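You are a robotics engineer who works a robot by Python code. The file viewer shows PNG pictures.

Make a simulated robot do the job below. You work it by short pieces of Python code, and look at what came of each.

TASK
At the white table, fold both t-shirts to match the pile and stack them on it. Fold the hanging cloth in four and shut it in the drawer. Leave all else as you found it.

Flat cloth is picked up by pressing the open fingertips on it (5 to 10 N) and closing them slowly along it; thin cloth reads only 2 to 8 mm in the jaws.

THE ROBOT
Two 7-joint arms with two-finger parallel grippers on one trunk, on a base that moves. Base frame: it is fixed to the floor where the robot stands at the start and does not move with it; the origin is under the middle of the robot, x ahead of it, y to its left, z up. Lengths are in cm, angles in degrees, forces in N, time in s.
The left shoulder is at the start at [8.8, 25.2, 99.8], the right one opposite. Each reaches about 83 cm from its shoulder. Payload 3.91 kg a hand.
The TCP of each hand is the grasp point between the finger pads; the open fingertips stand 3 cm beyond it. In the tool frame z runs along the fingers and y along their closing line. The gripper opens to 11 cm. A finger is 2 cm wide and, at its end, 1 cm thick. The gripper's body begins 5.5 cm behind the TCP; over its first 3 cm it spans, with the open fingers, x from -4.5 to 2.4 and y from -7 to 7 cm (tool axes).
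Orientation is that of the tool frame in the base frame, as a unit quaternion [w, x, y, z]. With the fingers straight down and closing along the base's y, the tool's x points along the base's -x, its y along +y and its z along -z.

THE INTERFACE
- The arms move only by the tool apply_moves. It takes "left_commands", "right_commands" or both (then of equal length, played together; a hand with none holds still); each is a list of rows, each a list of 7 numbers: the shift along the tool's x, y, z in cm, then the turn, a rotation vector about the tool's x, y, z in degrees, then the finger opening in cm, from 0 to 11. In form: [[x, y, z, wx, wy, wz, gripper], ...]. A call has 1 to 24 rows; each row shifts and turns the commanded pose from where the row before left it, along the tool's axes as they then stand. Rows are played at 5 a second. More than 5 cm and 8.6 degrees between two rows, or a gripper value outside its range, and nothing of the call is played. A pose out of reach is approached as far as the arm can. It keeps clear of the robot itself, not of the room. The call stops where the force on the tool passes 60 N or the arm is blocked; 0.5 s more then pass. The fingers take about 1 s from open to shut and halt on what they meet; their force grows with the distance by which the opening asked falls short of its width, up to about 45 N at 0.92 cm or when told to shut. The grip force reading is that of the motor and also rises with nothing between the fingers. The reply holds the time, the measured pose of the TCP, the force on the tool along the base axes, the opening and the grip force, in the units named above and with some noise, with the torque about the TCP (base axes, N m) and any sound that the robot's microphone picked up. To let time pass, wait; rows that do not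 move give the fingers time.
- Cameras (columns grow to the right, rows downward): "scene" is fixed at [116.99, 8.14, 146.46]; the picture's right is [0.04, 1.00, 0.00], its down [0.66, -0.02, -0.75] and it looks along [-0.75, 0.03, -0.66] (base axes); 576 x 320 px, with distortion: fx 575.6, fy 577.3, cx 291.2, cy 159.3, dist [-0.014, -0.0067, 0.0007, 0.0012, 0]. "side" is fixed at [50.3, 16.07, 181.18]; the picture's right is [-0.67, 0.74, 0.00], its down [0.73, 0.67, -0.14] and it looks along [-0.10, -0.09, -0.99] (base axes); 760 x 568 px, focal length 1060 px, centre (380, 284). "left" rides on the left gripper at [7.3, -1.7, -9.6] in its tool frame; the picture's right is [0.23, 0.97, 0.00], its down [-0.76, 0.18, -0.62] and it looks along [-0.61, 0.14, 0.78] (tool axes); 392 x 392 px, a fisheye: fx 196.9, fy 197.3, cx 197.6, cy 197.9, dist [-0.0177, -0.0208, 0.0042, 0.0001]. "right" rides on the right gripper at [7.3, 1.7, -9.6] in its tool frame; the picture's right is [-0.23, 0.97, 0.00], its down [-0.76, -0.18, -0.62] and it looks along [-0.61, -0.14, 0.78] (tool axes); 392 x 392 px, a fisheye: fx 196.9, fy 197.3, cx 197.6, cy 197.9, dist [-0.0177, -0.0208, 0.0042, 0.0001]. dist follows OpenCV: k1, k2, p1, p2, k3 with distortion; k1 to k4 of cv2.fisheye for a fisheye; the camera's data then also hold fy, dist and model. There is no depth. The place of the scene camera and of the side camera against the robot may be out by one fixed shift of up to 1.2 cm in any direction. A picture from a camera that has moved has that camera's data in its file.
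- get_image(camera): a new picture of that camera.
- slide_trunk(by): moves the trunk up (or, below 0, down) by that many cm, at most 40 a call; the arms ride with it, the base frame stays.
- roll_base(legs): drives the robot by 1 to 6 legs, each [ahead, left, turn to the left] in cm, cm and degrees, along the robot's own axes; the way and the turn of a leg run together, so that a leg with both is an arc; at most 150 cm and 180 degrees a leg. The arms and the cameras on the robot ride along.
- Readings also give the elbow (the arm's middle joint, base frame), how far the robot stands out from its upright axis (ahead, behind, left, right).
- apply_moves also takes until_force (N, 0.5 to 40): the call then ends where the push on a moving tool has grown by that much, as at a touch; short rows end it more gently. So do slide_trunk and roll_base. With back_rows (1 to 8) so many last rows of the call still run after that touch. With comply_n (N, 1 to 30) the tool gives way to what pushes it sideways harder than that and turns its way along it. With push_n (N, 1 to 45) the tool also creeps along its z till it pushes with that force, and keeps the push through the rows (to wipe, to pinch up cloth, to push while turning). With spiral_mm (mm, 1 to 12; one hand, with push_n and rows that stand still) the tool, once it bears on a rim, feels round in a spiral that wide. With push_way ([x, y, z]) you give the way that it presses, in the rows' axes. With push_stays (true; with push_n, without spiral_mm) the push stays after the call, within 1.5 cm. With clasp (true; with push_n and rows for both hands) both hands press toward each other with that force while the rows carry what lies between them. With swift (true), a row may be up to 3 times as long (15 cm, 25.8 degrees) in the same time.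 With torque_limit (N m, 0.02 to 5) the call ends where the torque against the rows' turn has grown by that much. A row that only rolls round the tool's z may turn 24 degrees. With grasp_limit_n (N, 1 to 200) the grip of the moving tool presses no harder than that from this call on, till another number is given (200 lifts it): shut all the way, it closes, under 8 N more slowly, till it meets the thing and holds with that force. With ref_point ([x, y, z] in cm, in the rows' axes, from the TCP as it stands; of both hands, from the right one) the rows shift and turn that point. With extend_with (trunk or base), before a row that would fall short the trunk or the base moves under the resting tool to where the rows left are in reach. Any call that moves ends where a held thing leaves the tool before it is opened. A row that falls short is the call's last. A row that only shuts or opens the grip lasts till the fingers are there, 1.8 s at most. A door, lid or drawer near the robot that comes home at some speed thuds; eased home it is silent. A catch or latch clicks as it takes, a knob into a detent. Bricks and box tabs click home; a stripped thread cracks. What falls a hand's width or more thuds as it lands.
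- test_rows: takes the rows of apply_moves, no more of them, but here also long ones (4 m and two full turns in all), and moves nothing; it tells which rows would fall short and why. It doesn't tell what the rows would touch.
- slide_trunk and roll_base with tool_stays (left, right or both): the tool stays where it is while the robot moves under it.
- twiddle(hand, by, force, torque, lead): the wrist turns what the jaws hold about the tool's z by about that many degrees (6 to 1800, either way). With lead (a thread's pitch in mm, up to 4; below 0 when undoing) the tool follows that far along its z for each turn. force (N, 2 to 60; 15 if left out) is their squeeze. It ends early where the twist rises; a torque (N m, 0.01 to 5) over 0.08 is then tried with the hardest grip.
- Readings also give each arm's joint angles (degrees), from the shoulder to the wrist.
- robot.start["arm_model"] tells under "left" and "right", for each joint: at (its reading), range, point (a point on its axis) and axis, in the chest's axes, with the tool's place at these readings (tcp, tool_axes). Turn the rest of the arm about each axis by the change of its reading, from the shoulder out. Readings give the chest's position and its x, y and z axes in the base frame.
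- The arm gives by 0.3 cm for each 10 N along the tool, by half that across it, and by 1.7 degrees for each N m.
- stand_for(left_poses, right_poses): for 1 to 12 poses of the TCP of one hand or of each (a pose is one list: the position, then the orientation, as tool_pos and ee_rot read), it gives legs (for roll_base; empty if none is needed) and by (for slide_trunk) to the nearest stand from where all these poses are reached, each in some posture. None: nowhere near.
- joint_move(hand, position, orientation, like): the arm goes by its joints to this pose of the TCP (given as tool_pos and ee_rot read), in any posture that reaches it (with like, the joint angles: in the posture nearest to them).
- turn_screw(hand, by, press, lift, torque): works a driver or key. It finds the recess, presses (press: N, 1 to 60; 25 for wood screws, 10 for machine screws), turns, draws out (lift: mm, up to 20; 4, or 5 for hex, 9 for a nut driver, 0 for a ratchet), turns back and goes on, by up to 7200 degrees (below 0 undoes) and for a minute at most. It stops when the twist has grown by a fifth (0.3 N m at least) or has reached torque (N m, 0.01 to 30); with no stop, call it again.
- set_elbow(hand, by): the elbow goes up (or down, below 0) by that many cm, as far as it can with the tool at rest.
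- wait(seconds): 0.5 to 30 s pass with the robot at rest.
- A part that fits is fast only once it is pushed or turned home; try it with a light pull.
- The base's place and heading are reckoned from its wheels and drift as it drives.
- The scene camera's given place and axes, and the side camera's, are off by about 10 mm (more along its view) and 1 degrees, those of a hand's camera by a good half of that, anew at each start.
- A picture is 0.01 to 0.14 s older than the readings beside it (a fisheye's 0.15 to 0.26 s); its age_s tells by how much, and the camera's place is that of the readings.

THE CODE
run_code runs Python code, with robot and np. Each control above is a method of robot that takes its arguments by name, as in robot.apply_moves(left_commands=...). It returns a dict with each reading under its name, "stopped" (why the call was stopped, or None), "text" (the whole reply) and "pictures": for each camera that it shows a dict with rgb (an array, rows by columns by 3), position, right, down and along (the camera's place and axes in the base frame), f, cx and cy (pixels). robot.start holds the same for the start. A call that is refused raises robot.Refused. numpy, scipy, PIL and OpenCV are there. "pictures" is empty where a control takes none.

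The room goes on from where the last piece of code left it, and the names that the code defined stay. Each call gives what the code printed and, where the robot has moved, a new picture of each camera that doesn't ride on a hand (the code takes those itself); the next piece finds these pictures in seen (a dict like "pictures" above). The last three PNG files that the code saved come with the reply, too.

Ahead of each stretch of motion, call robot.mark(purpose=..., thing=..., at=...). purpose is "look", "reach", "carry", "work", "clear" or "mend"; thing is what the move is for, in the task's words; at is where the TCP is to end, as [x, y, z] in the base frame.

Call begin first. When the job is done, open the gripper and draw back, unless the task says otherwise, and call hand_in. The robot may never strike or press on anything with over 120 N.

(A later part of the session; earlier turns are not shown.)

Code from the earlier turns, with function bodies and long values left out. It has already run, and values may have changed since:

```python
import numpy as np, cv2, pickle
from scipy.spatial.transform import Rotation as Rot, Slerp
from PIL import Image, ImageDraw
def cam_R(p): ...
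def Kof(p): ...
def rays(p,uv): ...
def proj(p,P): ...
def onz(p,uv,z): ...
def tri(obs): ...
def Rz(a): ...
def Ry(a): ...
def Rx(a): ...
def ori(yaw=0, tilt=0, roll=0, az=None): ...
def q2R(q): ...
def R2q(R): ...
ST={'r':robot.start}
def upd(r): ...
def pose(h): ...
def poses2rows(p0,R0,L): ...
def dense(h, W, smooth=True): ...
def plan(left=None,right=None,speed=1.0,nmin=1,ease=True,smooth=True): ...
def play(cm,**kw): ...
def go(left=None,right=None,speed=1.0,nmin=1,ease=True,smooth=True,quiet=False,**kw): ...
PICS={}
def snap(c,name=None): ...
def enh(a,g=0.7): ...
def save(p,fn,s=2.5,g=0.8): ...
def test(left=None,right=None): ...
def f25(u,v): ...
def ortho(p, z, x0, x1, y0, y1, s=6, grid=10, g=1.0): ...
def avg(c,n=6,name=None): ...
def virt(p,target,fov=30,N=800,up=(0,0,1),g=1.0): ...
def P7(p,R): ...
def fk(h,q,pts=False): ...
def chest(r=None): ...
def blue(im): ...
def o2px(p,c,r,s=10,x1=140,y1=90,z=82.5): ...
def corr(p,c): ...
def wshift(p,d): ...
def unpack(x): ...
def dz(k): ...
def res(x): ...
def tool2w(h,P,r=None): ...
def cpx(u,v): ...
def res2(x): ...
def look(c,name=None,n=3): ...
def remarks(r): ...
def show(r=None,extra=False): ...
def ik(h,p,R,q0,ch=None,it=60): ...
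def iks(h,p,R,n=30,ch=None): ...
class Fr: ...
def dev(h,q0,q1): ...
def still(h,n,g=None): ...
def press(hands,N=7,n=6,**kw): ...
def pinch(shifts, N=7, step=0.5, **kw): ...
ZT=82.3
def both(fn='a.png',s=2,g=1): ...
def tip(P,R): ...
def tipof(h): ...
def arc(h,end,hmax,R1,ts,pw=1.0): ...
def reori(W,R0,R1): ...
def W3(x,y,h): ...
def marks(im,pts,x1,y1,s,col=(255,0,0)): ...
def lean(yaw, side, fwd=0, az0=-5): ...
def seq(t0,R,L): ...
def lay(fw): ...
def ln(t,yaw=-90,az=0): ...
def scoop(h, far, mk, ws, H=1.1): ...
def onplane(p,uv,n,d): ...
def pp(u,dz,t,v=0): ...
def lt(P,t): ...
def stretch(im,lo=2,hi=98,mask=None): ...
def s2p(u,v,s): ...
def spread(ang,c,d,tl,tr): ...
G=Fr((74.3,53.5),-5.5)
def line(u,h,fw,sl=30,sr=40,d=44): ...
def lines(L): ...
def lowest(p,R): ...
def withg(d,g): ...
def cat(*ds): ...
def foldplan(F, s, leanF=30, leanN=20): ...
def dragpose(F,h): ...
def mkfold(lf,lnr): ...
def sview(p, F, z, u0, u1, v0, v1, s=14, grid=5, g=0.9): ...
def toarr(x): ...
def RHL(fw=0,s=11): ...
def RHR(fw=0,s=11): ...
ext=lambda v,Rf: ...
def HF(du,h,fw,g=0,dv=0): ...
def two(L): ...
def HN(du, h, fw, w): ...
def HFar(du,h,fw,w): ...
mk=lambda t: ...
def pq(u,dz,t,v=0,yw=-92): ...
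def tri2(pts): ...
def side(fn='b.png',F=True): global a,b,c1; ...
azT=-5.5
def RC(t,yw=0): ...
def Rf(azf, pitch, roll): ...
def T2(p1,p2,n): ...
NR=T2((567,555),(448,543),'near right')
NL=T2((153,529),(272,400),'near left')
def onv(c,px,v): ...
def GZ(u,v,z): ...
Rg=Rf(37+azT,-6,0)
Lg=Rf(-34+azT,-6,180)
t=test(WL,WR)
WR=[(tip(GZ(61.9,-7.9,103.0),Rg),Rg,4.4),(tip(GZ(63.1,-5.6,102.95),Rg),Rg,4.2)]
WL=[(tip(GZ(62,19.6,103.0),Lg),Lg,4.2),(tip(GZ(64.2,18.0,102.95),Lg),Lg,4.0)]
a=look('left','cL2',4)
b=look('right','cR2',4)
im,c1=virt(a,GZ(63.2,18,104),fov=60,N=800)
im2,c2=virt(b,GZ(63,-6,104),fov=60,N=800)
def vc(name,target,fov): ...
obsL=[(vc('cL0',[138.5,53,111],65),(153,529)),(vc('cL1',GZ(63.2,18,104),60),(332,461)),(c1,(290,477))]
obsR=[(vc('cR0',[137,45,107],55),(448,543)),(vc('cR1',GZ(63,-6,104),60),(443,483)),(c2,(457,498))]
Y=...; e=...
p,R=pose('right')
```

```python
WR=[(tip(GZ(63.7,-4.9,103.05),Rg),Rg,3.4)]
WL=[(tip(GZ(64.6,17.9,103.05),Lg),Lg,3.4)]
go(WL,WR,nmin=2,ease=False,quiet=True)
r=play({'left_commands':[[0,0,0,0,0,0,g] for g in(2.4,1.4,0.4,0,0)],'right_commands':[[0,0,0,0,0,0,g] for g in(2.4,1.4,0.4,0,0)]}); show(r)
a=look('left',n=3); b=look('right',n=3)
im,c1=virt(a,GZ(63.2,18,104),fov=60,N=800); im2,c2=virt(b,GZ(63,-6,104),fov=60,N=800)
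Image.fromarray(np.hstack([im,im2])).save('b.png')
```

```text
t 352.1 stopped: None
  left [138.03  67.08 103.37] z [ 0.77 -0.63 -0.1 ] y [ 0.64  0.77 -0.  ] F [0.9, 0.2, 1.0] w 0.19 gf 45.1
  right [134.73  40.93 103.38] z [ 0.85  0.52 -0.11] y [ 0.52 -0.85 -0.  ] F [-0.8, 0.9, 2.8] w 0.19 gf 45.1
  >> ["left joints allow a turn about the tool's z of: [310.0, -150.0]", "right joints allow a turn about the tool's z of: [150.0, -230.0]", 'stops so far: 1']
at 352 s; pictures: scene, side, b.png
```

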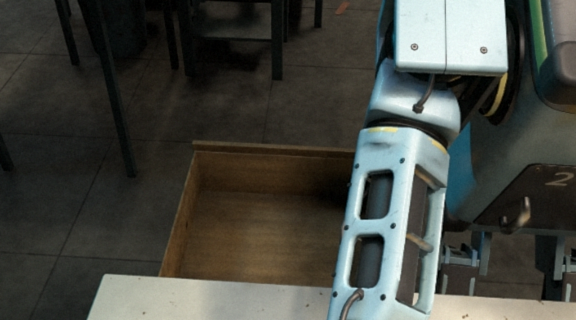

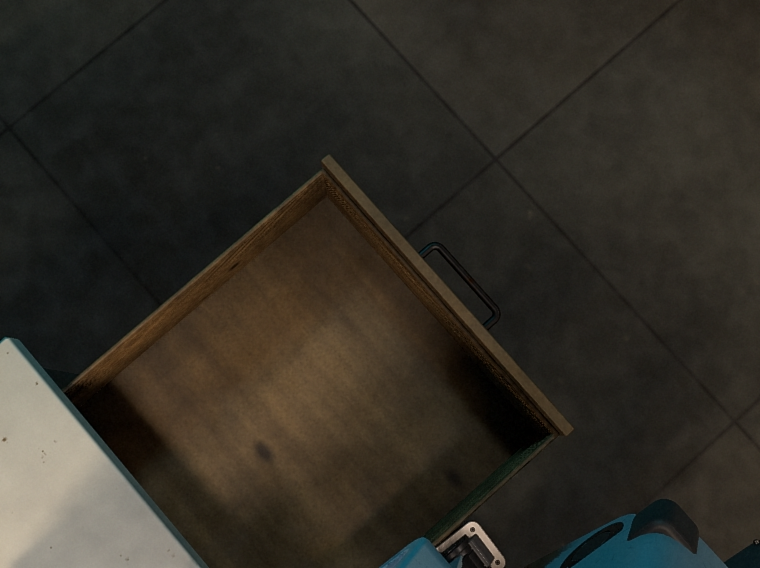

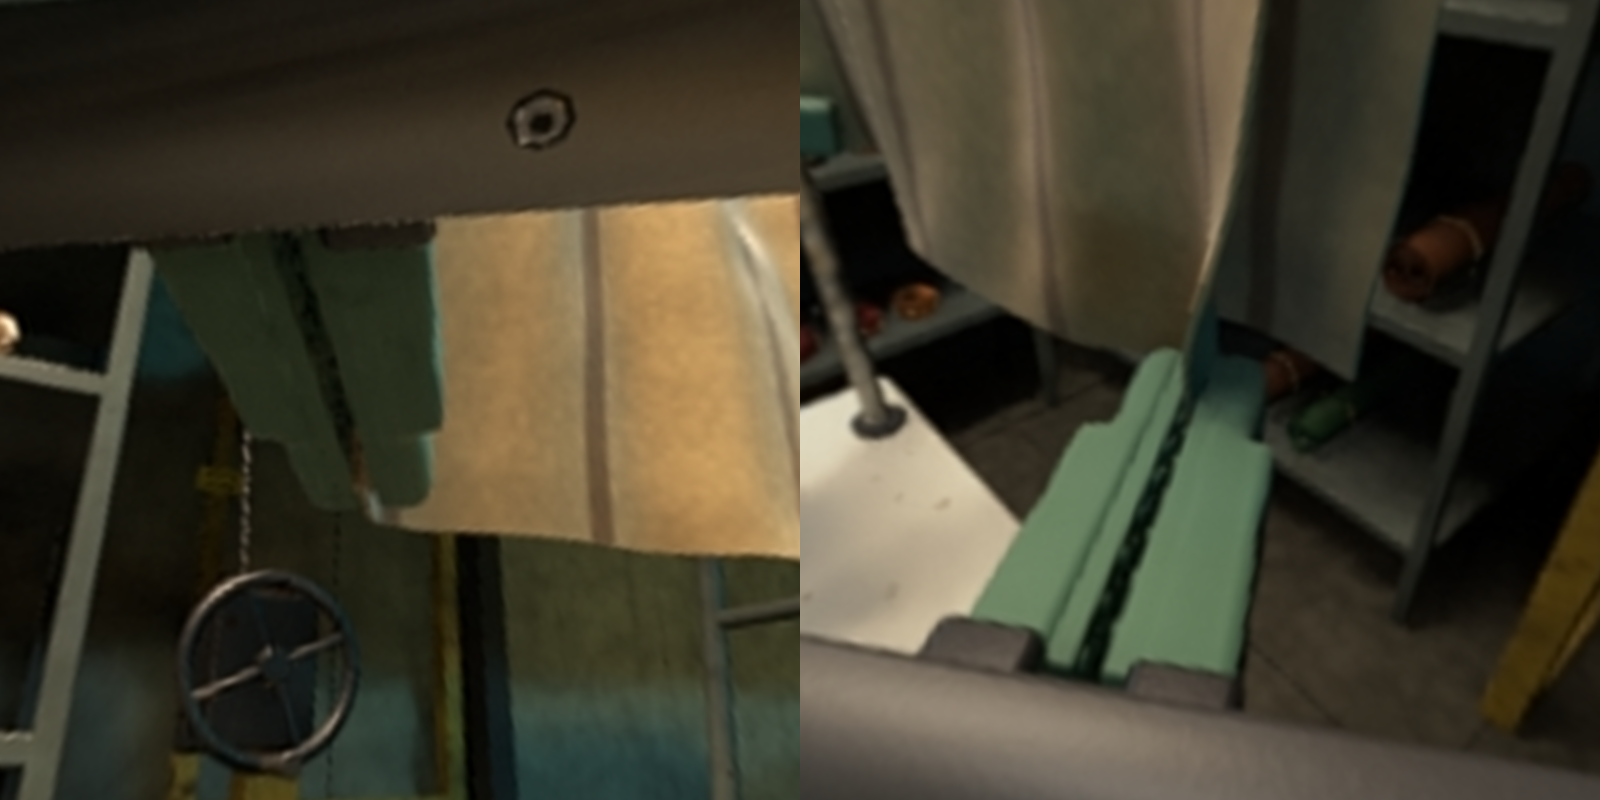

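```python
def CH(u,z,azf,pitch,rl,half=11.6,vc_=6.5,g=0,du=0.0,dz=0.0):
    L=Rf(-azf+azT,pitch,180-rl); R=Rf(azf+azT,pitch,rl)
    return (tip(GZ(u+.3+du,vc_+half,z+dz),L),L,g),(tip(GZ(u-.3-du,vc_-half,z-dz),R),R,g)
path=[CH(57,104.5,38,-7,18,11.5),CH(48,112,46,-10,55),CH(41,126,54,-14,80),CH(36,139,58,-18,90),CH(31,144,60,-20,90)]
rest=[CH(31,124,62,-25,90),CH(42,113,64,-30,90),CH(52,102,65,-35,90),CH(42,94,65,-40,90),CH(31,84,65,-42,90)]
t=test(*two(path+rest))
print([round(lowest(*w[:2]),1) for w in rest[-1]])
if 'every row' in t['text']:
    robot.mark(purpose="carry",thing="hanging cloth (off the rail onto the table)",at=list(map(float,path[-1][1][0])))
    go(*two(path),speed=.7)
    upd(robot.wait(seconds=1)); show(extra=True)
    both()
```

```text
left hand would fall short: row 3, 4, 5, 6, 7, 8, 9, 10 (row 3: joint 1, 7 at its end (1 is at the shoulder); short by 8.8 cm and 13.0 degrees; another posture of the arm reaches the last pose; with extend_with the robot looks for a place from which the rows are in reach)
right hand would fall short: row 6, 7 (row 6: the arm would meet the robot's body; short by 15.9 cm and 4.0 degrees; another posture of the arm reaches the last pose; with extend_with the robot looks for a place from which the rows are in reach)
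[np.float64(2.2), np.float64(2.2)]
at 352 s; pictures: scene, side
```

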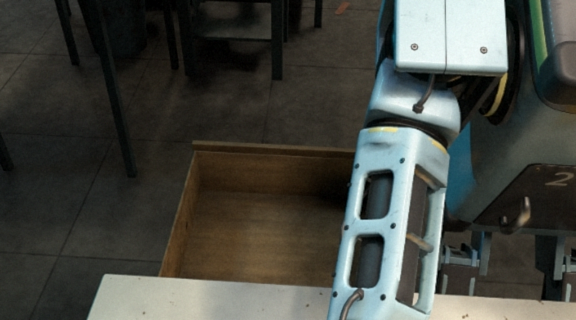

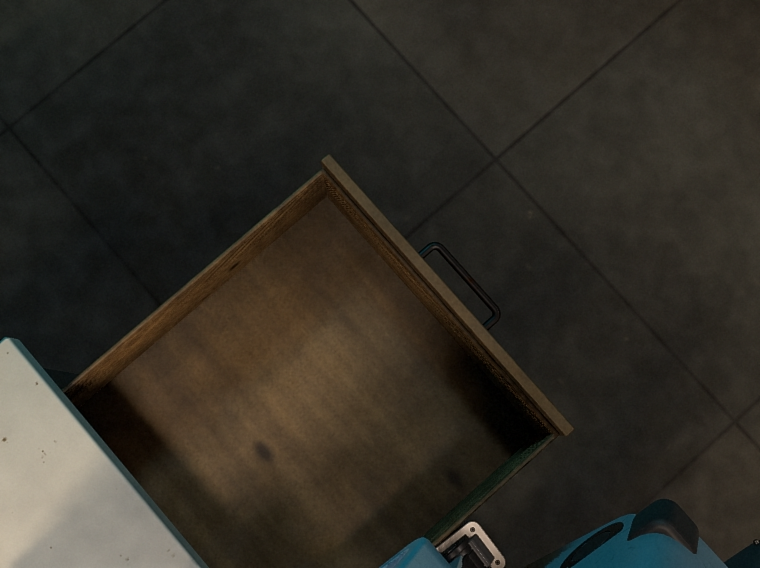

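```python
show(extra=True)
def track(h,W):
    q=np.array(ST['r'][h+'_joint angles'],float); p0,R0_=pose(h); out=[]
    for w in W:
        sl=Slerp([0,1],Rot.from_matrix([R0_,w[1]]))
        for s in np.linspace(0,1,7)[1:]:
            q,e,el=ik(h,p0+(w[0]-p0)*s,sl([s]).as_matrix()[0],q)
        p0,R0_=w[0],w[1]; print('  ',np.round(q).astype(int).tolist(),round(e,3),np.round(el).astype(int).tolist())
WL,WR=two(path+rest)
print('left'); track('left',WL); print('right'); track('right',WR)
```

```text
t 352.1 stopped: None
  left [138.03  67.08 103.37] z [ 0.77 -0.63 -0.1 ] y [ 0.64  0.77 -0.  ] F [0.9, 0.2, 1.0] w 0.19 gf 45.1
     J [112.5, 44.8, -99.4, 72.3, 48.0, 8.8, 42.2] elb [96.7, 93.09, 111.91]
  right [134.73  40.93 103.38] z [ 0.85  0.52 -0.11] y [ 0.52 -0.85 -0.  ] F [-0.8, 0.9, 2.8] w 0.19 gf 45.1
     J [85.0, 12.9, -48.5, 70.5, -138.1, 22.6, 6.2] elb [92.51, 16.09, 98.6]
  base [60.28, 50.01, -6.0] chest [64.76, 49.52, 114.95] trunk [-40.4, 11.0] out [79.0, 29.0, 54.0, 39.0]
  >> ["left joints allow a turn about the tool's z of: [310.0, -150.0]", "right joints allow a turn about the tool's z of: [150.0, -230.0]", 'stops so far: 1']
left
   [115, 57, -100, 91, 55, 5, 51] 0.001 [92, 98, 113]
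   [162, 59, -146, 108, 58, 15, 101] 0.0 [87, 101, 125]
   [170, 62, -147, 111, 6, 26, 172] 0.683 [84, 102, 126]
   [170, 74, -147, 116, -13, 44, 172] 1.627 [81, 105, 121]
   [170, 73, -133, 110, -17, 52, 172] 1.549 [81, 105, 122]
   [170, 81, -131, 120, -34, 46, 172] 1.061 [78, 106, 119]
   [170, 52, -147, 103, 8, 37, 172] 0.43 [87, 98, 130]
   [150, 39, -147, 78, 14, 43, 172] 0.22 [95, 91, 127]
   [155, 50, -147, 104, 2, 25, 172] 0.444 [91, 97, 126]
   [150, 64, -147, 123, -13, 8, 172] 0.67 [87, 102, 121]
right
   [73, 13, -36, 92, -148, 38, 25] 0.0 [89, 16, 93]
   [70, 8, -24, 111, -141, 65, 55] 0.0 [89, 18, 92]
   [90, 0, -14, 113, -131, 92, 85] 0.0 [95, 22, 102]
   [113, -5, -8, 100, -124, 106, 101] 0.0 [97, 24, 115]
   [124, -6, -6, 96, -120, 112, 106] 0.001 [97, 25, 121]
   [92, -4, -12, 124, -121, 112, 104] 0.0 [95, 24, 103]
   [80, 1, -15, 108, -125, 98, 80] 0.0 [92, 22, 97]
   [79, 2, -18, 82, -126, 86, 60] 0.0 [92, 21, 96]
   [62, 6, -22, 106, -132, 89, 68] 0.0 [85, 20, 89]
   [39, 11, -28, 122, -140, 83, 68] 0.0 [73, 18, 83]
at 352 s; pictures: none, as the robot has not moved
```

```python
def CH(u,z,th,al,half=11.6,vc_=6.5,g=0,du=0.0,dz=0.0):
    M=Rz(azT)@Ry(th); L=M@Rf(-al,0,180); R=M@Rf(al,0,0)
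    return (tip(GZ(u+.3+du,vc_+half,z+dz),L),L,g),(tip(GZ(u-.3-du,vc_-half,z-dz),R),R,g)
print(np.round(CH(50,100,90,35)[0][1],2))
path=[CH(57,104.5,15,36,11.5),CH(48,112,30,37),CH(41,126,42,38),CH(36,139,48,39),CH(31,144,50,40)]
rest=[CH(33,124,60,42),CH(43,113,66,44),CH(53,102,70,45),CH(43,94,76,46),CH(33,84,80,48)]
WL,WR=two(path+rest)
t=test(WL,WR)
print([round(lowest(*w[:2]),1) for w in rest[-1]])
print('left'); track('left',WL); print('right'); track('right',WR)
```

```text
[[-1.    0.08 -0.05]
 [ 0.1   0.82 -0.57]
 [-0.   -0.57 -0.82]]
left hand would fall short: row 3, 4, 5, 6, 7, 8, 9, 10 (row 3: joint 6, 7 at its end (1 is at the shoulder); short by 12.8 cm and 10.0 degrees; another posture of the arm reaches the last pose; with extend_with the robot looks for a place from which the rows are in reach)
right hand would fall short: row 6, 7 (row 6: the arm would meet the robot's body; short by 12.8 cm and 6.0 degrees; another posture of the arm reaches the last pose; with extend_with the robot looks for a place from which the rows are in reach)
[np.float64(1.8), np.float64(1.4)]
left
   [124, 56, -109, 92, 52, 1, 50] 0.001 [93, 98, 116]
   [170, 53, -147, 109, -9, 7, 142] 0.14 [86, 98, 130]
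   [170, 60, -138, 108, -40, 41, 172] 0.779 [84, 101, 127]
   [170, 56, -121, 92, -35, 64, 172] 0.84 [85, 99, 130]
   [170, 56, -113, 89, -34, 73, 172] 0.916 [85, 99, 130]
   [170, 68, -130, 112, -37, 58, 172] 0.684 [82, 103, 125]
   [170, 48, -147, 95, -14, 47, 172] 0.068 [87, 96, 131]
   [143, 38, -138, 67, -6, 53, 162] 0.0 [97, 90, 124]
   [146, 49, -145, 91, -10, 41, 162] 0.0 [93, 96, 123]
   [137, 59, -147, 106, -15, 30, 155] 0.002 [90, 100, 118]
right
   [77, 15, -41, 92, -148, 44, 22] 0.0 [90, 15, 95]
   [85, 15, -36, 109, -139, 75, 37] 0.0 [92, 14, 99]
   [106, 8, -29, 105, -123, 100, 50] 0.0 [97, 17, 111]
   [127, 2, -23, 87, -114, 110, 56] 0.0 [96, 21, 123]
   [136, 0, -20, 83, -110, 115, 61] 0.001 [94, 22, 128]
   [104, 5, -23, 111, -111, 112, 68] 0.0 [97, 19, 110]
   [91, 8, -25, 98, -116, 99, 50] 0.0 [95, 18, 102]
   [89, 5, -27, 71, -117, 86, 29] 0.0 [94, 19, 101]
   [70, 11, -28, 95, -118, 88, 40] 0.0 [88, 17, 92]
   [49, 16, -30, 110, -121, 82, 41] 0.0 [78, 15, 85]
at 352 s; pictures: scene, side
```

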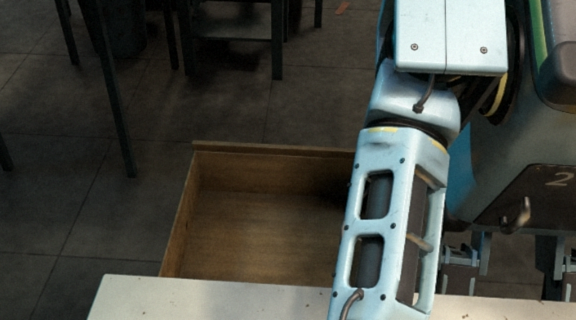

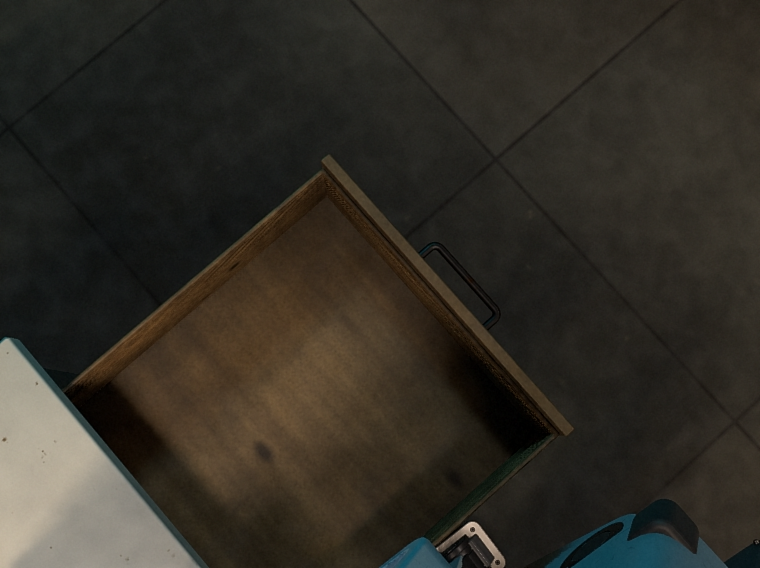

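```python
def tq(left=None,right=None):
    kw={}
    for h,W in (('left',left),('right',right)):
        if W:
            P,Rs,G_,seg=dense(h,W); kw[h+'_commands']=poses2rows(P[0],Rs[0],list(zip(P[1:],Rs[1:],G_[1:])))
    return robot.test_rows(**kw)['text'].split('\nat ')[0][:150]
q=np.array(ST['r']['left_joint angles'],float); c,C=chest()
for j6 in (8.8,-10,-30):
    q2=q.copy(); q2[5]=j6; T,RT=fk('left',q2); z=C@RT[:,2]; print(j6,np.round(np.degrees([np.arctan2(z[1],z[0]),np.arcsin(z[2])]),0))
tail=[CH(41,126,42,30),CH(36,139,48,32),CH(31,144,50,35),CH(33,124,55,35),CH(43,113,66,40),CH(53,102,70,45),CH(43,94,76,46),CH(33,84,80,48)]
for th1,al1,th2,al2 in[(10,25,25,22),(20,25,35,22),(25,34,40,30),(28,28,40,28),(6,20,20,15),(18,18,35,18)]:
    W=[CH(58,104,th1,al1,11.5),CH(49,111,th2,al2)]+tail
    print(th1,al1,th2,al2,tq(two(W)[0],None))
for th,al in[(50,35),(40,30),(30,35),(55,20),(35,20)]:
    W=[CH(58,104,15,30,11.5),CH(49,111,25,30),CH(41,126,min(th,42),al),CH(36,139,th,al),CH(31,144,th,al),CH(33,124,th,al),CH(43,113,th+12,al+5),CH(53,102,65,40),CH(43,94,76,46),CH(33,84,80,48)]
    print(th,al,tq(None,two(W)[1]))
```

```text
8.8 [-39.  -6.]
-10 [-26. -20.]
-30 [ -9. -33.]
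10 25 25 22 every row is in reach
20 25 35 22 every row is in reach
25 34 40 30 left hand would fall short: row 2, 3, 4, 5, 6, 7 (row 2: joint 3, 7 at its end (1 is at the shoulder); short by 4.0 cm and 5.0 degrees; another postur
28 28 40 28 every row is in reach
6 20 20 15 every row is in reach
18 18 35 18 every row is in reach
50 35 right hand would fall short: row 6, 7, 8, 9, 10 (row 6: the arm would meet the robot's body; short by 14.3 cm and 0.0 degrees; another posture of the 
40 30 right hand would fall short: row 6, 7, 8, 9, 10 (row 6: the arm would meet the robot's body; short by 16.7 cm and 0.0 degrees; another posture of the 
30 35 right hand would fall short: row 6, 7, 8, 9, 10 (row 6: the arm would meet the robot's body; short by 18.6 cm and 0.0 degrees; another posture of the 
55 20 right hand would fall short: row 3, 4, 5, 6, 7 (row 3: the arm would meet the robot's body; short by 2.6 cm and 3.0 degrees; another posture of the ar
35 20 right hand would fall short: row 3, 4, 5, 6, 7 (row 3: the arm would meet the robot's body; short by 2.5 cm and 2.0 degrees; another posture of the ar
at 352 s; pictures: scene, side
```

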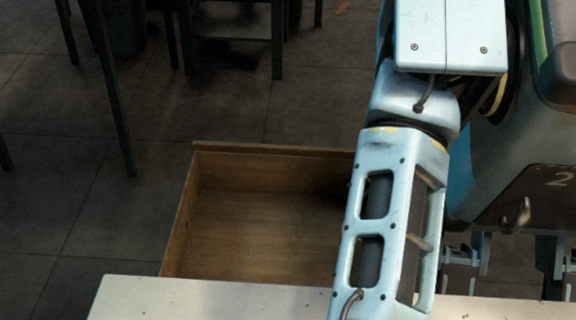

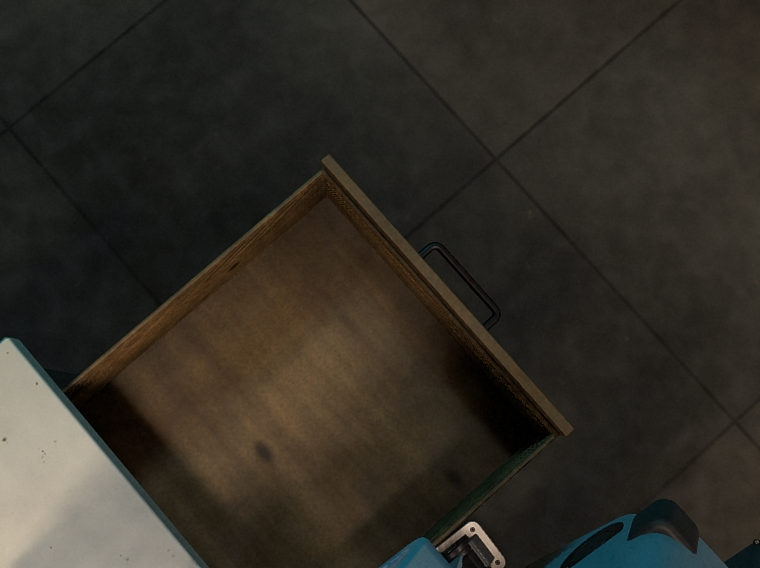

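```python
for vs in[(6,4,2,0,-1,-4),(6,5,4,2,1,-4),(6,3,0,-2,-4,-6),(6,3,0,-2,-4,-8)]:
  for th,al in[(48,35),(40,40),(55,42)]:
    v6=vs[5]
    W=[CH(58,104,20,25,11.5,vs[0]),CH(49,111,35,24,vc_=vs[1]),CH(42,126,42,min(al,32),vc_=vs[2]),CH(37,138,th,al,vc_=vs[3]),CH(32,143,th,al,vc_=vs[4]),CH(33,124,th+6,al,vc_=v6),CH(43,113,64,42,vc_=v6),CH(53,102,68,45,vc_=v6),CH(43,94,76,46,vc_=v6),CH(33,84,80,48,vc_=v6)]
    print(vs,th,al,tq(*two(W)))
```

```text
(6, 4, 2, 0, -1, -4) 48 35 every row is in reach
(6, 4, 2, 0, -1, -4) 40 40 every row is in reach
(6, 4, 2, 0, -1, -4) 55 42 every row is in reach
(6, 5, 4, 2, 1, -4) 48 35 every row is in reach
(6, 5, 4, 2, 1, -4) 40 40 every row is in reach
(6, 5, 4, 2, 1, -4) 55 42 every row is in reach
(6, 3, 0, -2, -4, -6) 48 35 every row is in reach
(6, 3, 0, -2, -4, -6) 40 40 every row is in reach
(6, 3, 0, -2, -4, -6) 55 42 every row is in reach
(6, 3, 0, -2, -4, -8) 48 35 every row is in reach
(6, 3, 0, -2, -4, -8) 40 40 every row is in reach
(6, 3, 0, -2, -4, -8) 55 42 every row is in reach
at 352 s; pictures: scene, side
```

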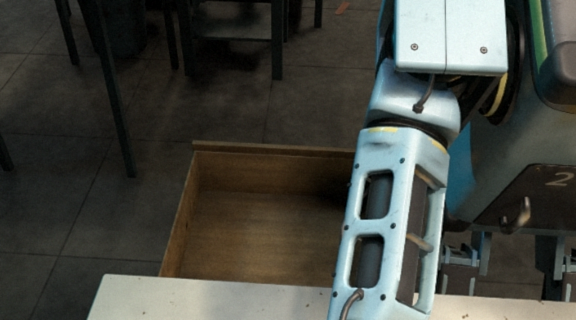

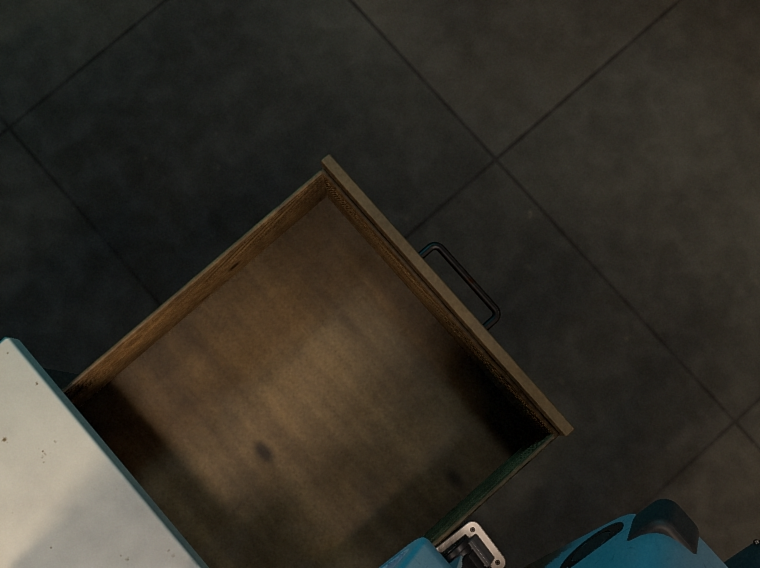

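```python
vs=(6,4,2,0,-1); th,al=46,36
path=[CH(58,104,20,25,11.5,vs[0]),CH(49,111,35,24,vc_=vs[1]),CH(42,126,42,32,vc_=vs[2]),CH(37,138,th,al,vc_=vs[3]),CH(32,143,th,al,vc_=vs[4])]
robot.mark(purpose="carry",thing="hanging cloth (off the rail onto the table)",at=list(map(float,path[-1][1][0])))
r=go(*two(path[:2]),speed=.6,quiet=True); show(r,True)
s=tq(*two(path[2:])); print(s)
if 'every row' in s and not r['stopped']:
    go(*two(path[2:]),speed=.65,quiet=True)
    upd(robot.wait(seconds=1)); show(extra=True)
a,b=both()
```

```text
t 354.4 stopped: None
  left [122.71  65.62 112.57] z [ 0.7  -0.47 -0.53] y [ 0.42  0.88 -0.23] F [0.8, -0.3, 0.3] w 0.19 gf 44.8
     J [120.2, 58.3, -80.2, 111.2, 68.1, -49.8, 49.4] elb [91.6, 99.0, 116.1]
  right [119.65  40.27 112.43] z [ 0.79  0.33 -0.52] y [ 0.24 -0.94 -0.23] F [-0.3, 0.3, 1.7] w 0.19 gf 45.0
     J [84.9, 9.7, -34.0, 107.8, -150.7, 89.9, 38.9] elb [92.99, 17.4, 99.11]
  base [60.28, 50.01, -6.0] chest [64.71, 49.53, 115.08] trunk [-40.4, 11.0] out [64.0, 29.0, 59.0, 36.0]
  >> ["left joints allow a turn about the tool's z of: [230.0, -130.0]", "right joints allow a turn about the tool's z of: [150.0, -300.0]", 'stops so far: 1']
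every row is in reach
t 358.9 stopped: None
  left [105.95  62.9  144.66] z [ 0.51 -0.64 -0.58] y [ 0.48  0.77 -0.42] F [0.2, -0.4, 0.2] w 0.19 gf 44.8
     J [154.2, 43.2, -61.4, 89.7, 109.3, -87.6, 49.5] elb [90.8, 93.2, 131.31]
  right [102.85  36.25 144.76] z [ 0.61  0.53 -0.58] y [ 0.33 -0.84 -0.43] F [0.3, 0.2, 1.5] w 0.19 gf 44.6
     J [142.0, 24.3, -39.8, 89.4, -89.2, 100.2, 59.4] elb [89.69, 9.71, 129.7]
  base [60.28, 50.01, -6.0] chest [64.72, 49.54, 115.04] trunk [-40.4, 11.0] out [47.0, 29.0, 54.0, 45.0]
  >> ['stops so far: 1']
at 360 s; pictures: scene, side, a.png
```

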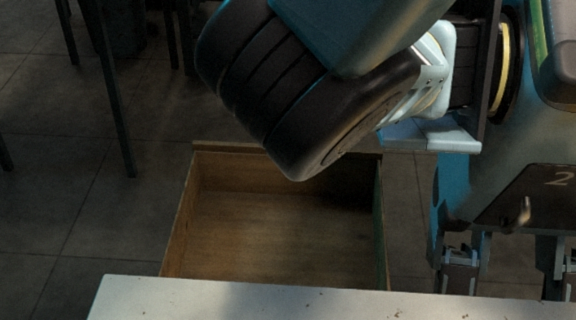

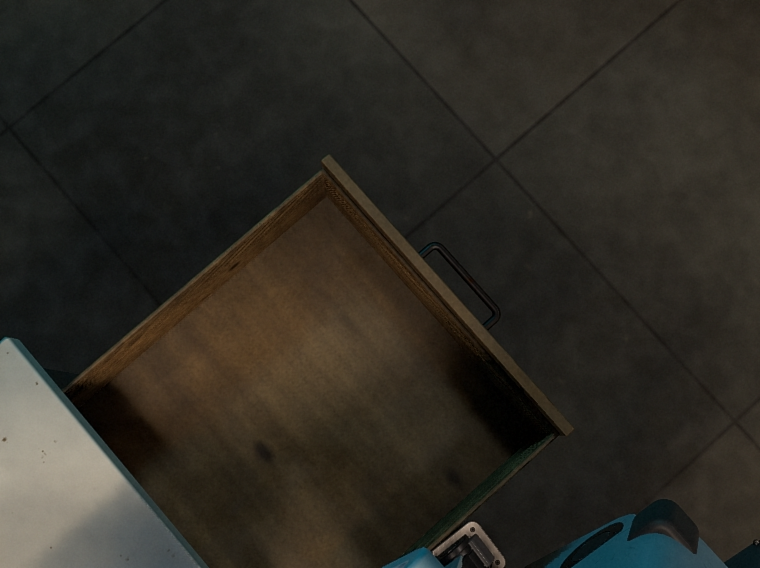

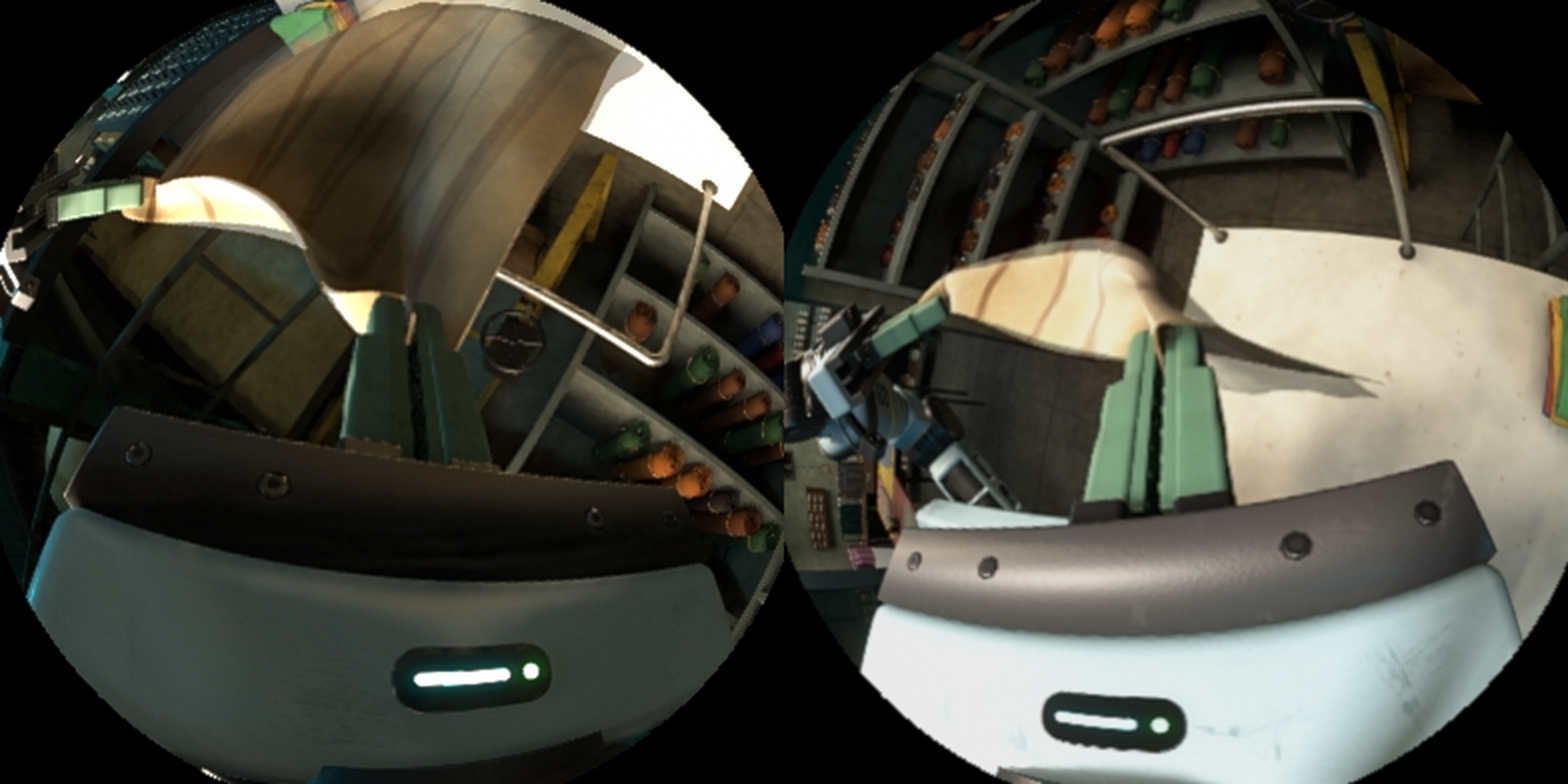

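```python
VC=-4
W=two([CH(31.5,135,52,38,12.0,-2.5),CH(31,127,56,40,12.1,VC)])
s=tq(*W); print(s)
if 'every row' in s:
    go(*W,speed=.4,quiet=True); upd(robot.wait(seconds=2)); show()
    a=look('left',n=1); b=look('right',n=1)
    Image.fromarray(enh(np.hstack([a['rgb'],b['rgb']]),1)).resize((1568,784),Image.LANCZOS).save('a.png')
```

```text
every row is in reach
t 367.4 stopped: None
  left [105.11  60.61 128.96] z [ 0.36 -0.68 -0.64] y [ 0.43  0.73 -0.53] F [0.5, -0.4, 0.3] w 0.19 gf 44.9
  right [101.81  32.72 128.9 ] z [ 0.49  0.59 -0.64] y [ 0.28 -0.8  -0.53] F [0.6, 0.2, 1.2] w 0.19 gf 44.8
  >> ['stops so far: 1']
at 367 s; pictures: scene, side, a.png
```

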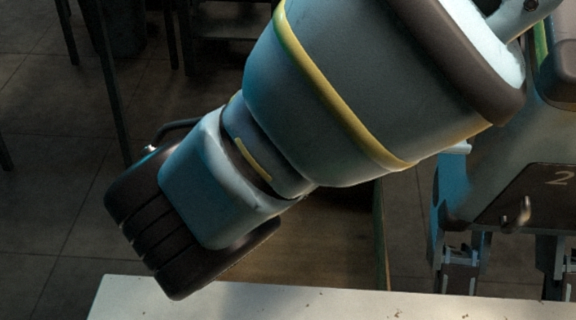

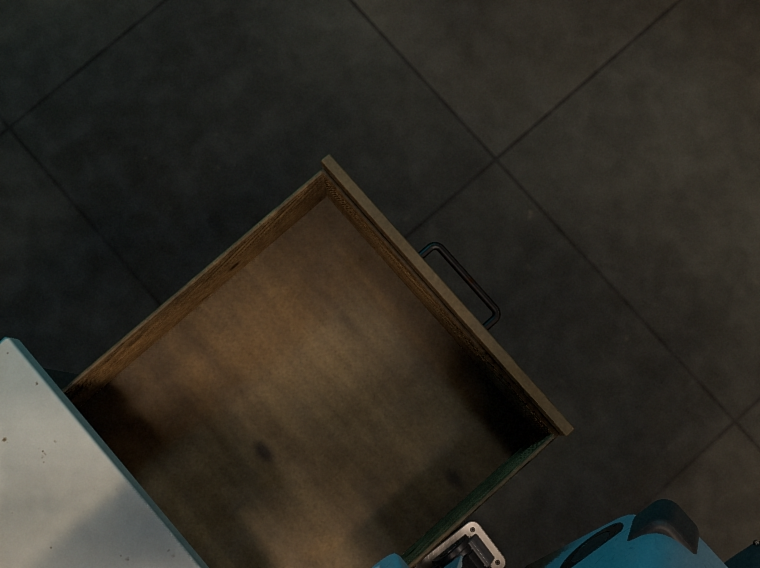

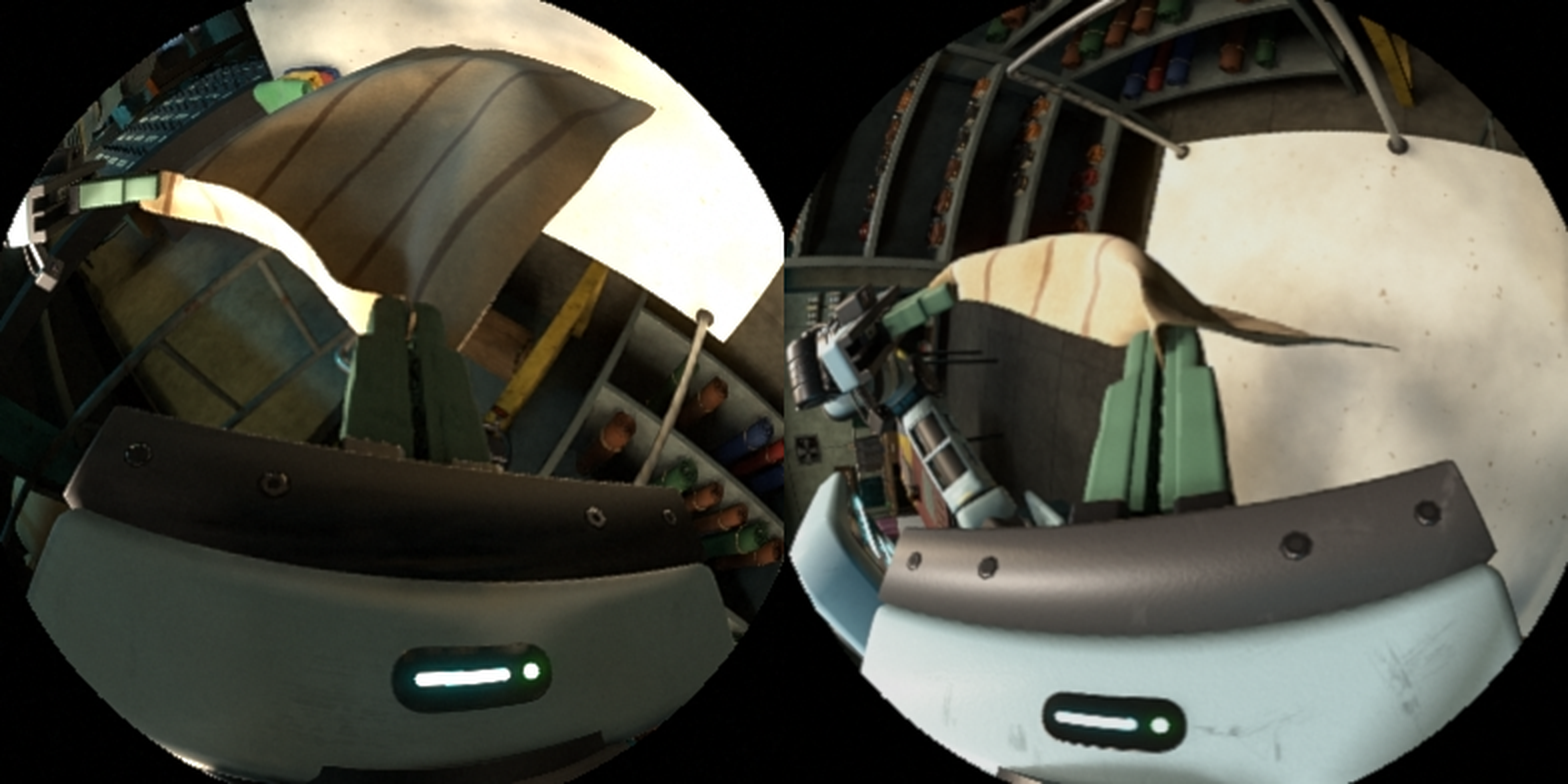

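```python
for c,px,v in((a,(653/2,107/2),VC+14),(b,(1397/2-392,349/2),VC-14)):
    for dv in(-1,0,1):
        Y=onv(c,px,v+dv); print(np.round(G.inv(Y),1),round(Y[2],1),end=' | ')
    print()
    d=rays(c,np.array(px))[0]; o=np.array(c['position']); print('   at z87',G.inv(o+d*(87-o[2])/d[2]),' z85',G.inv(o+d*(85-o[2])/d[2]))
```

```text
[34.6  9. ] 85.7 | [32.1 10. ] 93.7 | [29.5 11. ] 101.7 | 
   at z87 [34.22  9.16]  z85 [34.86  8.91]
[ 32.9 -19. ] 92.3 | [ 33. -18.] 85.4 | [ 33.1 -17. ] 78.5 | 
   at z87 [ 32.98 -18.24]  z85 [ 33.   -17.95]
at 367 s; pictures: none, as the robot has not moved
```

```python
for u0 in (24,26,28,31):
    W=[CH(u0,124.5,58,40,12.1,VC),CH(u0+2.5,121.5,60,41,12.1,VC),CH(u0+12.5,112,64,42,12.1,VC),CH(u0+22.5,102,68,44,12.1,VC),CH(u0+14,94,76,46,12.1,VC),CH(u0+3,84,80,48,12.1,VC)]
    print(u0,tq(*two(W)))
```

```text
24 every row is in reach
26 every row is in reach
28 every row is in reach
31 every row is in reach
at 367 s; pictures: scene, side
```

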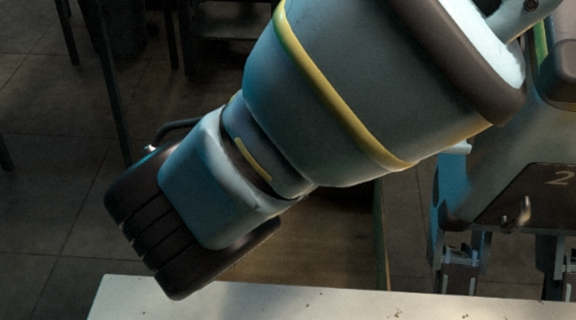

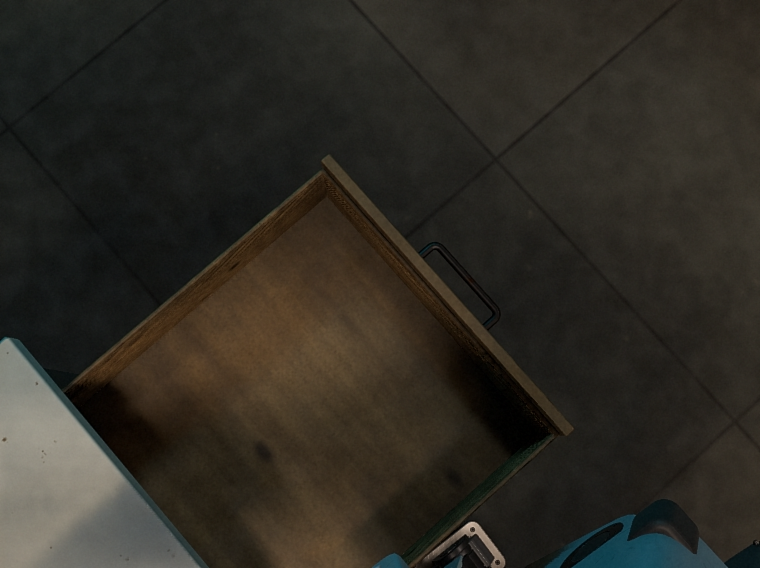

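```python
u0=26
W=[CH(u0,125,58,40,12.1,VC),CH(u0+3,121.3,60,41,12.1,VC),CH(u0+12.5,112,64,42,12.1,VC),CH(u0+21.5,103,68,44,12.1,VC)]
robot.mark(purpose="work",thing="hanging cloth (lay down and fold in half)",at=list(map(float,CH(u0+4,84,80,48,12.1,VC)[1][0])))
go(*two(W[:1]),speed=.25,quiet=True)
go(*two(W[1:]),speed=.45)
a,b=both()
A=sview(a,G,ZT+.2,20,60,-24,16,s=20,grid=5); B=sview(b,G,ZT+.2,20,60,-24,16,s=20,grid=5)
Image.fromarray(np.hstack([A,B])).save('b.png')
```

```text
t 372.5 stopped: None
  left [121.96  59.02 104.89] z [ 0.21 -0.72 -0.67] y [ 0.33  0.69 -0.64] F [0.3, -0.7, 0.2] w 0.19 gf 44.9
  right [118.64  31.01 104.95] z [ 0.34  0.66 -0.67] y [ 0.19 -0.74 -0.64] F [0.9, 0.0, 1.3] w 0.19 gf 44.6
  >> ["left joints allow a turn about the tool's z of: [200.0, -170.0]", "right joints allow a turn about the tool's z of: [140.0, -200.0]", 'stops so far: 1']
at 373 s; pictures: scene, side, a.png, b.png
```

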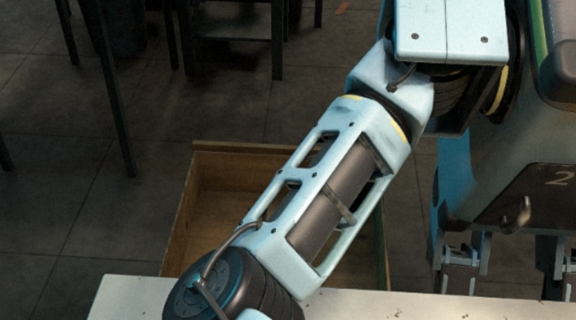

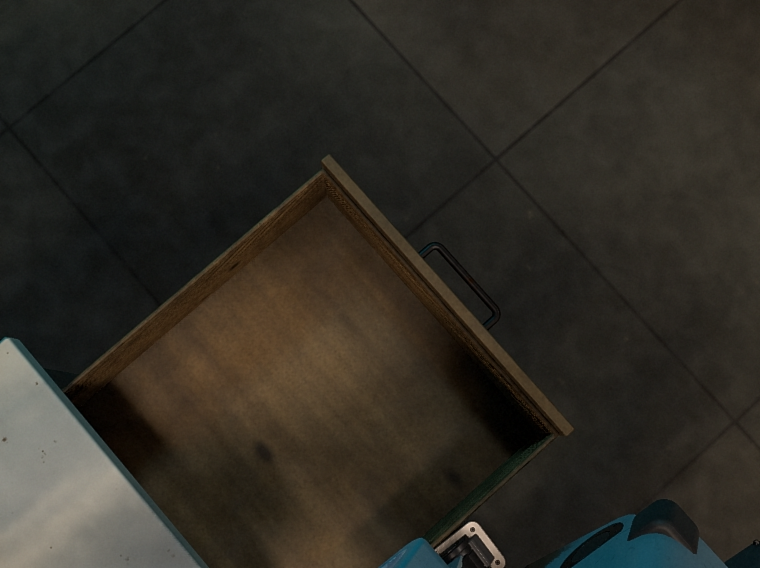

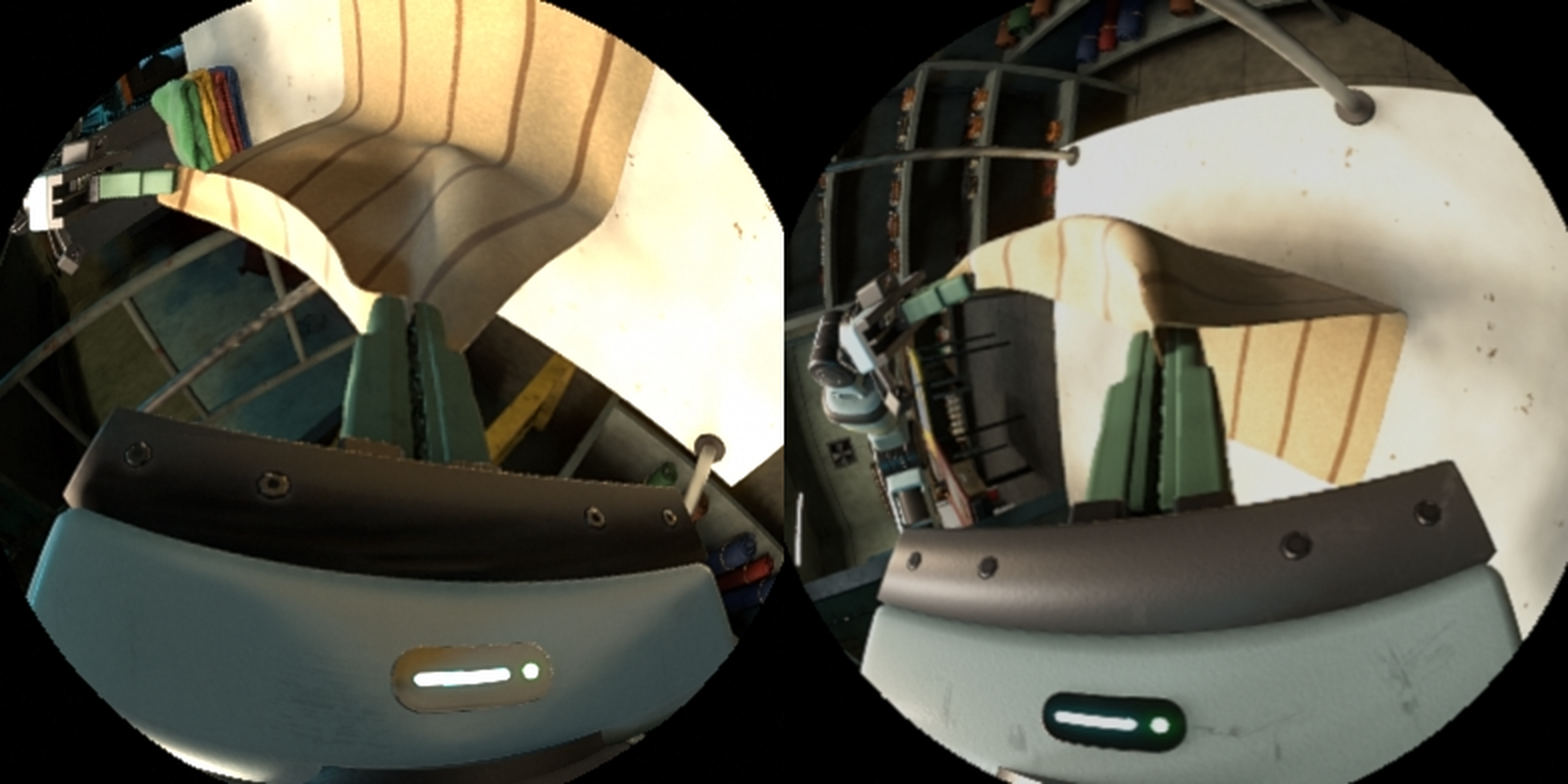

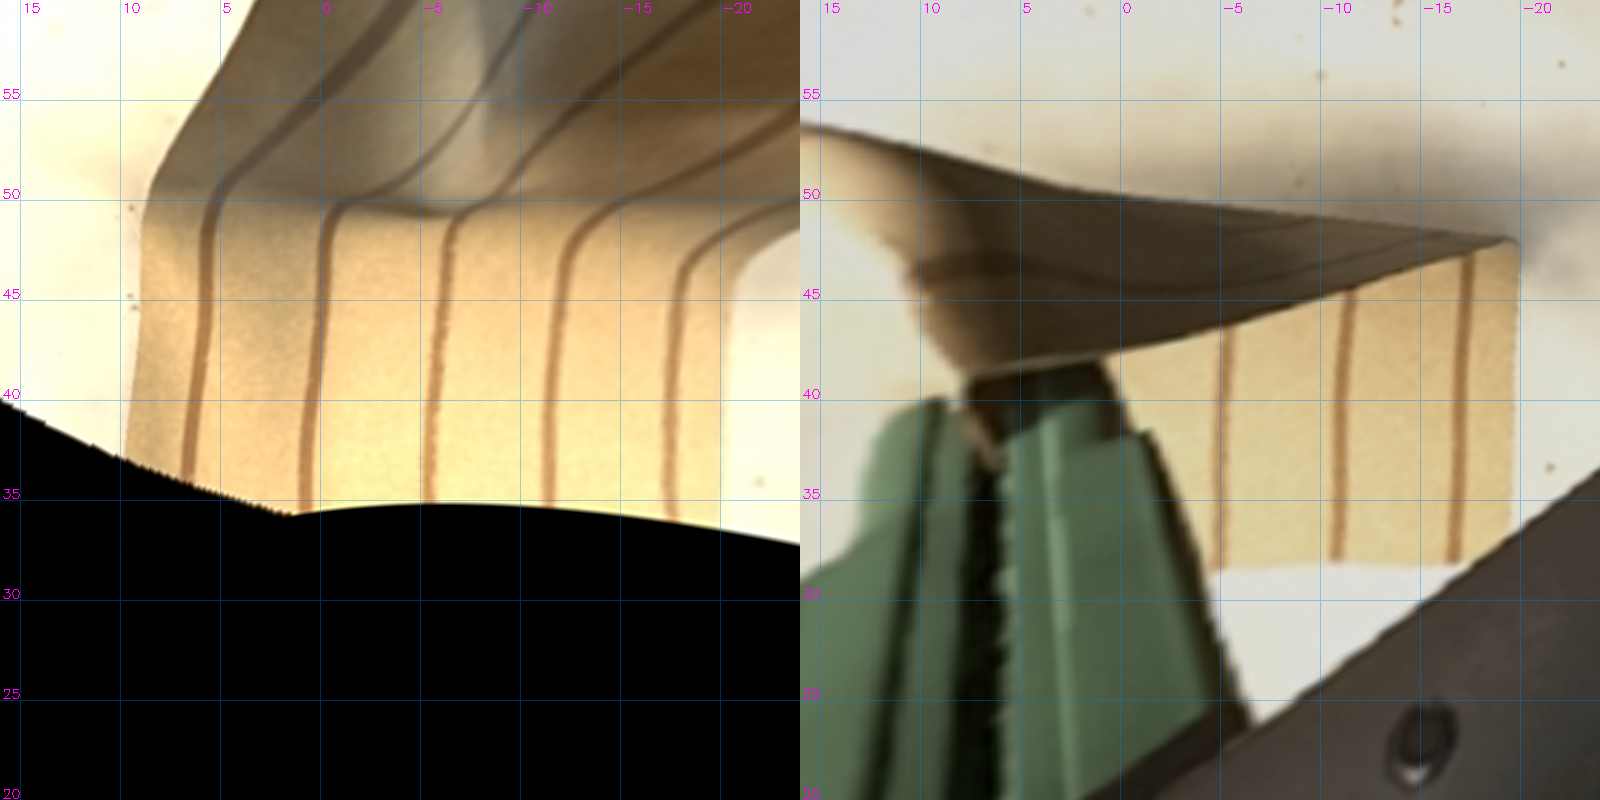

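```python
W=[CH(50.5,100,69,44,12.3,-4.6),CH(46,97,72,45,12.4,-4.8),CH(40.5,92,76,46,12.4,-4.7),CH(36.5,87.5,79,48,12.4,-4.6)]
s=tq(*two(W)); print(s)
if 'every row' in s:
    go(*two(W[:1]),speed=.35,quiet=True); go(*two(W[1:]),speed=.35)
    a,b=both()
    A=sview(a,G,ZT+.3,24,58,-24,16,s=20,grid=2); B=sview(b,G,ZT+.3,24,58,-24,16,s=20,grid=2)
    Image.fromarray(np.hstack([A,B])).save('b.png')
    for h in('left','right'): print(G.inv(tipof(h)),tipof(h)[2]-ZT)
```

```text
every row is in reach
t 377.3 stopped: None
  left [111.46  60.01  89.59] z [ 0.05 -0.75 -0.66] y [ 0.2   0.66 -0.73] F [0.2, -0.8, -0.1] w 0.19 gf 44.6
  right [108.1   30.98  89.46] z [ 0.19  0.73 -0.66] y [ 0.08 -0.68 -0.73] F [1.2, 0.0, 1.2] w 0.19 gf 45.2
  >> ["left joints allow a turn about the tool's z of: [200.0, -180.0]", "right joints allow a turn about the tool's z of: [130.0, -200.0]", 'stops so far: 1']
[36.74  7.82] 5.30832852265813
[ 36.18 -16.94] 5.194993614814422
at 377 s; pictures: scene, side, a.png, b.png
```

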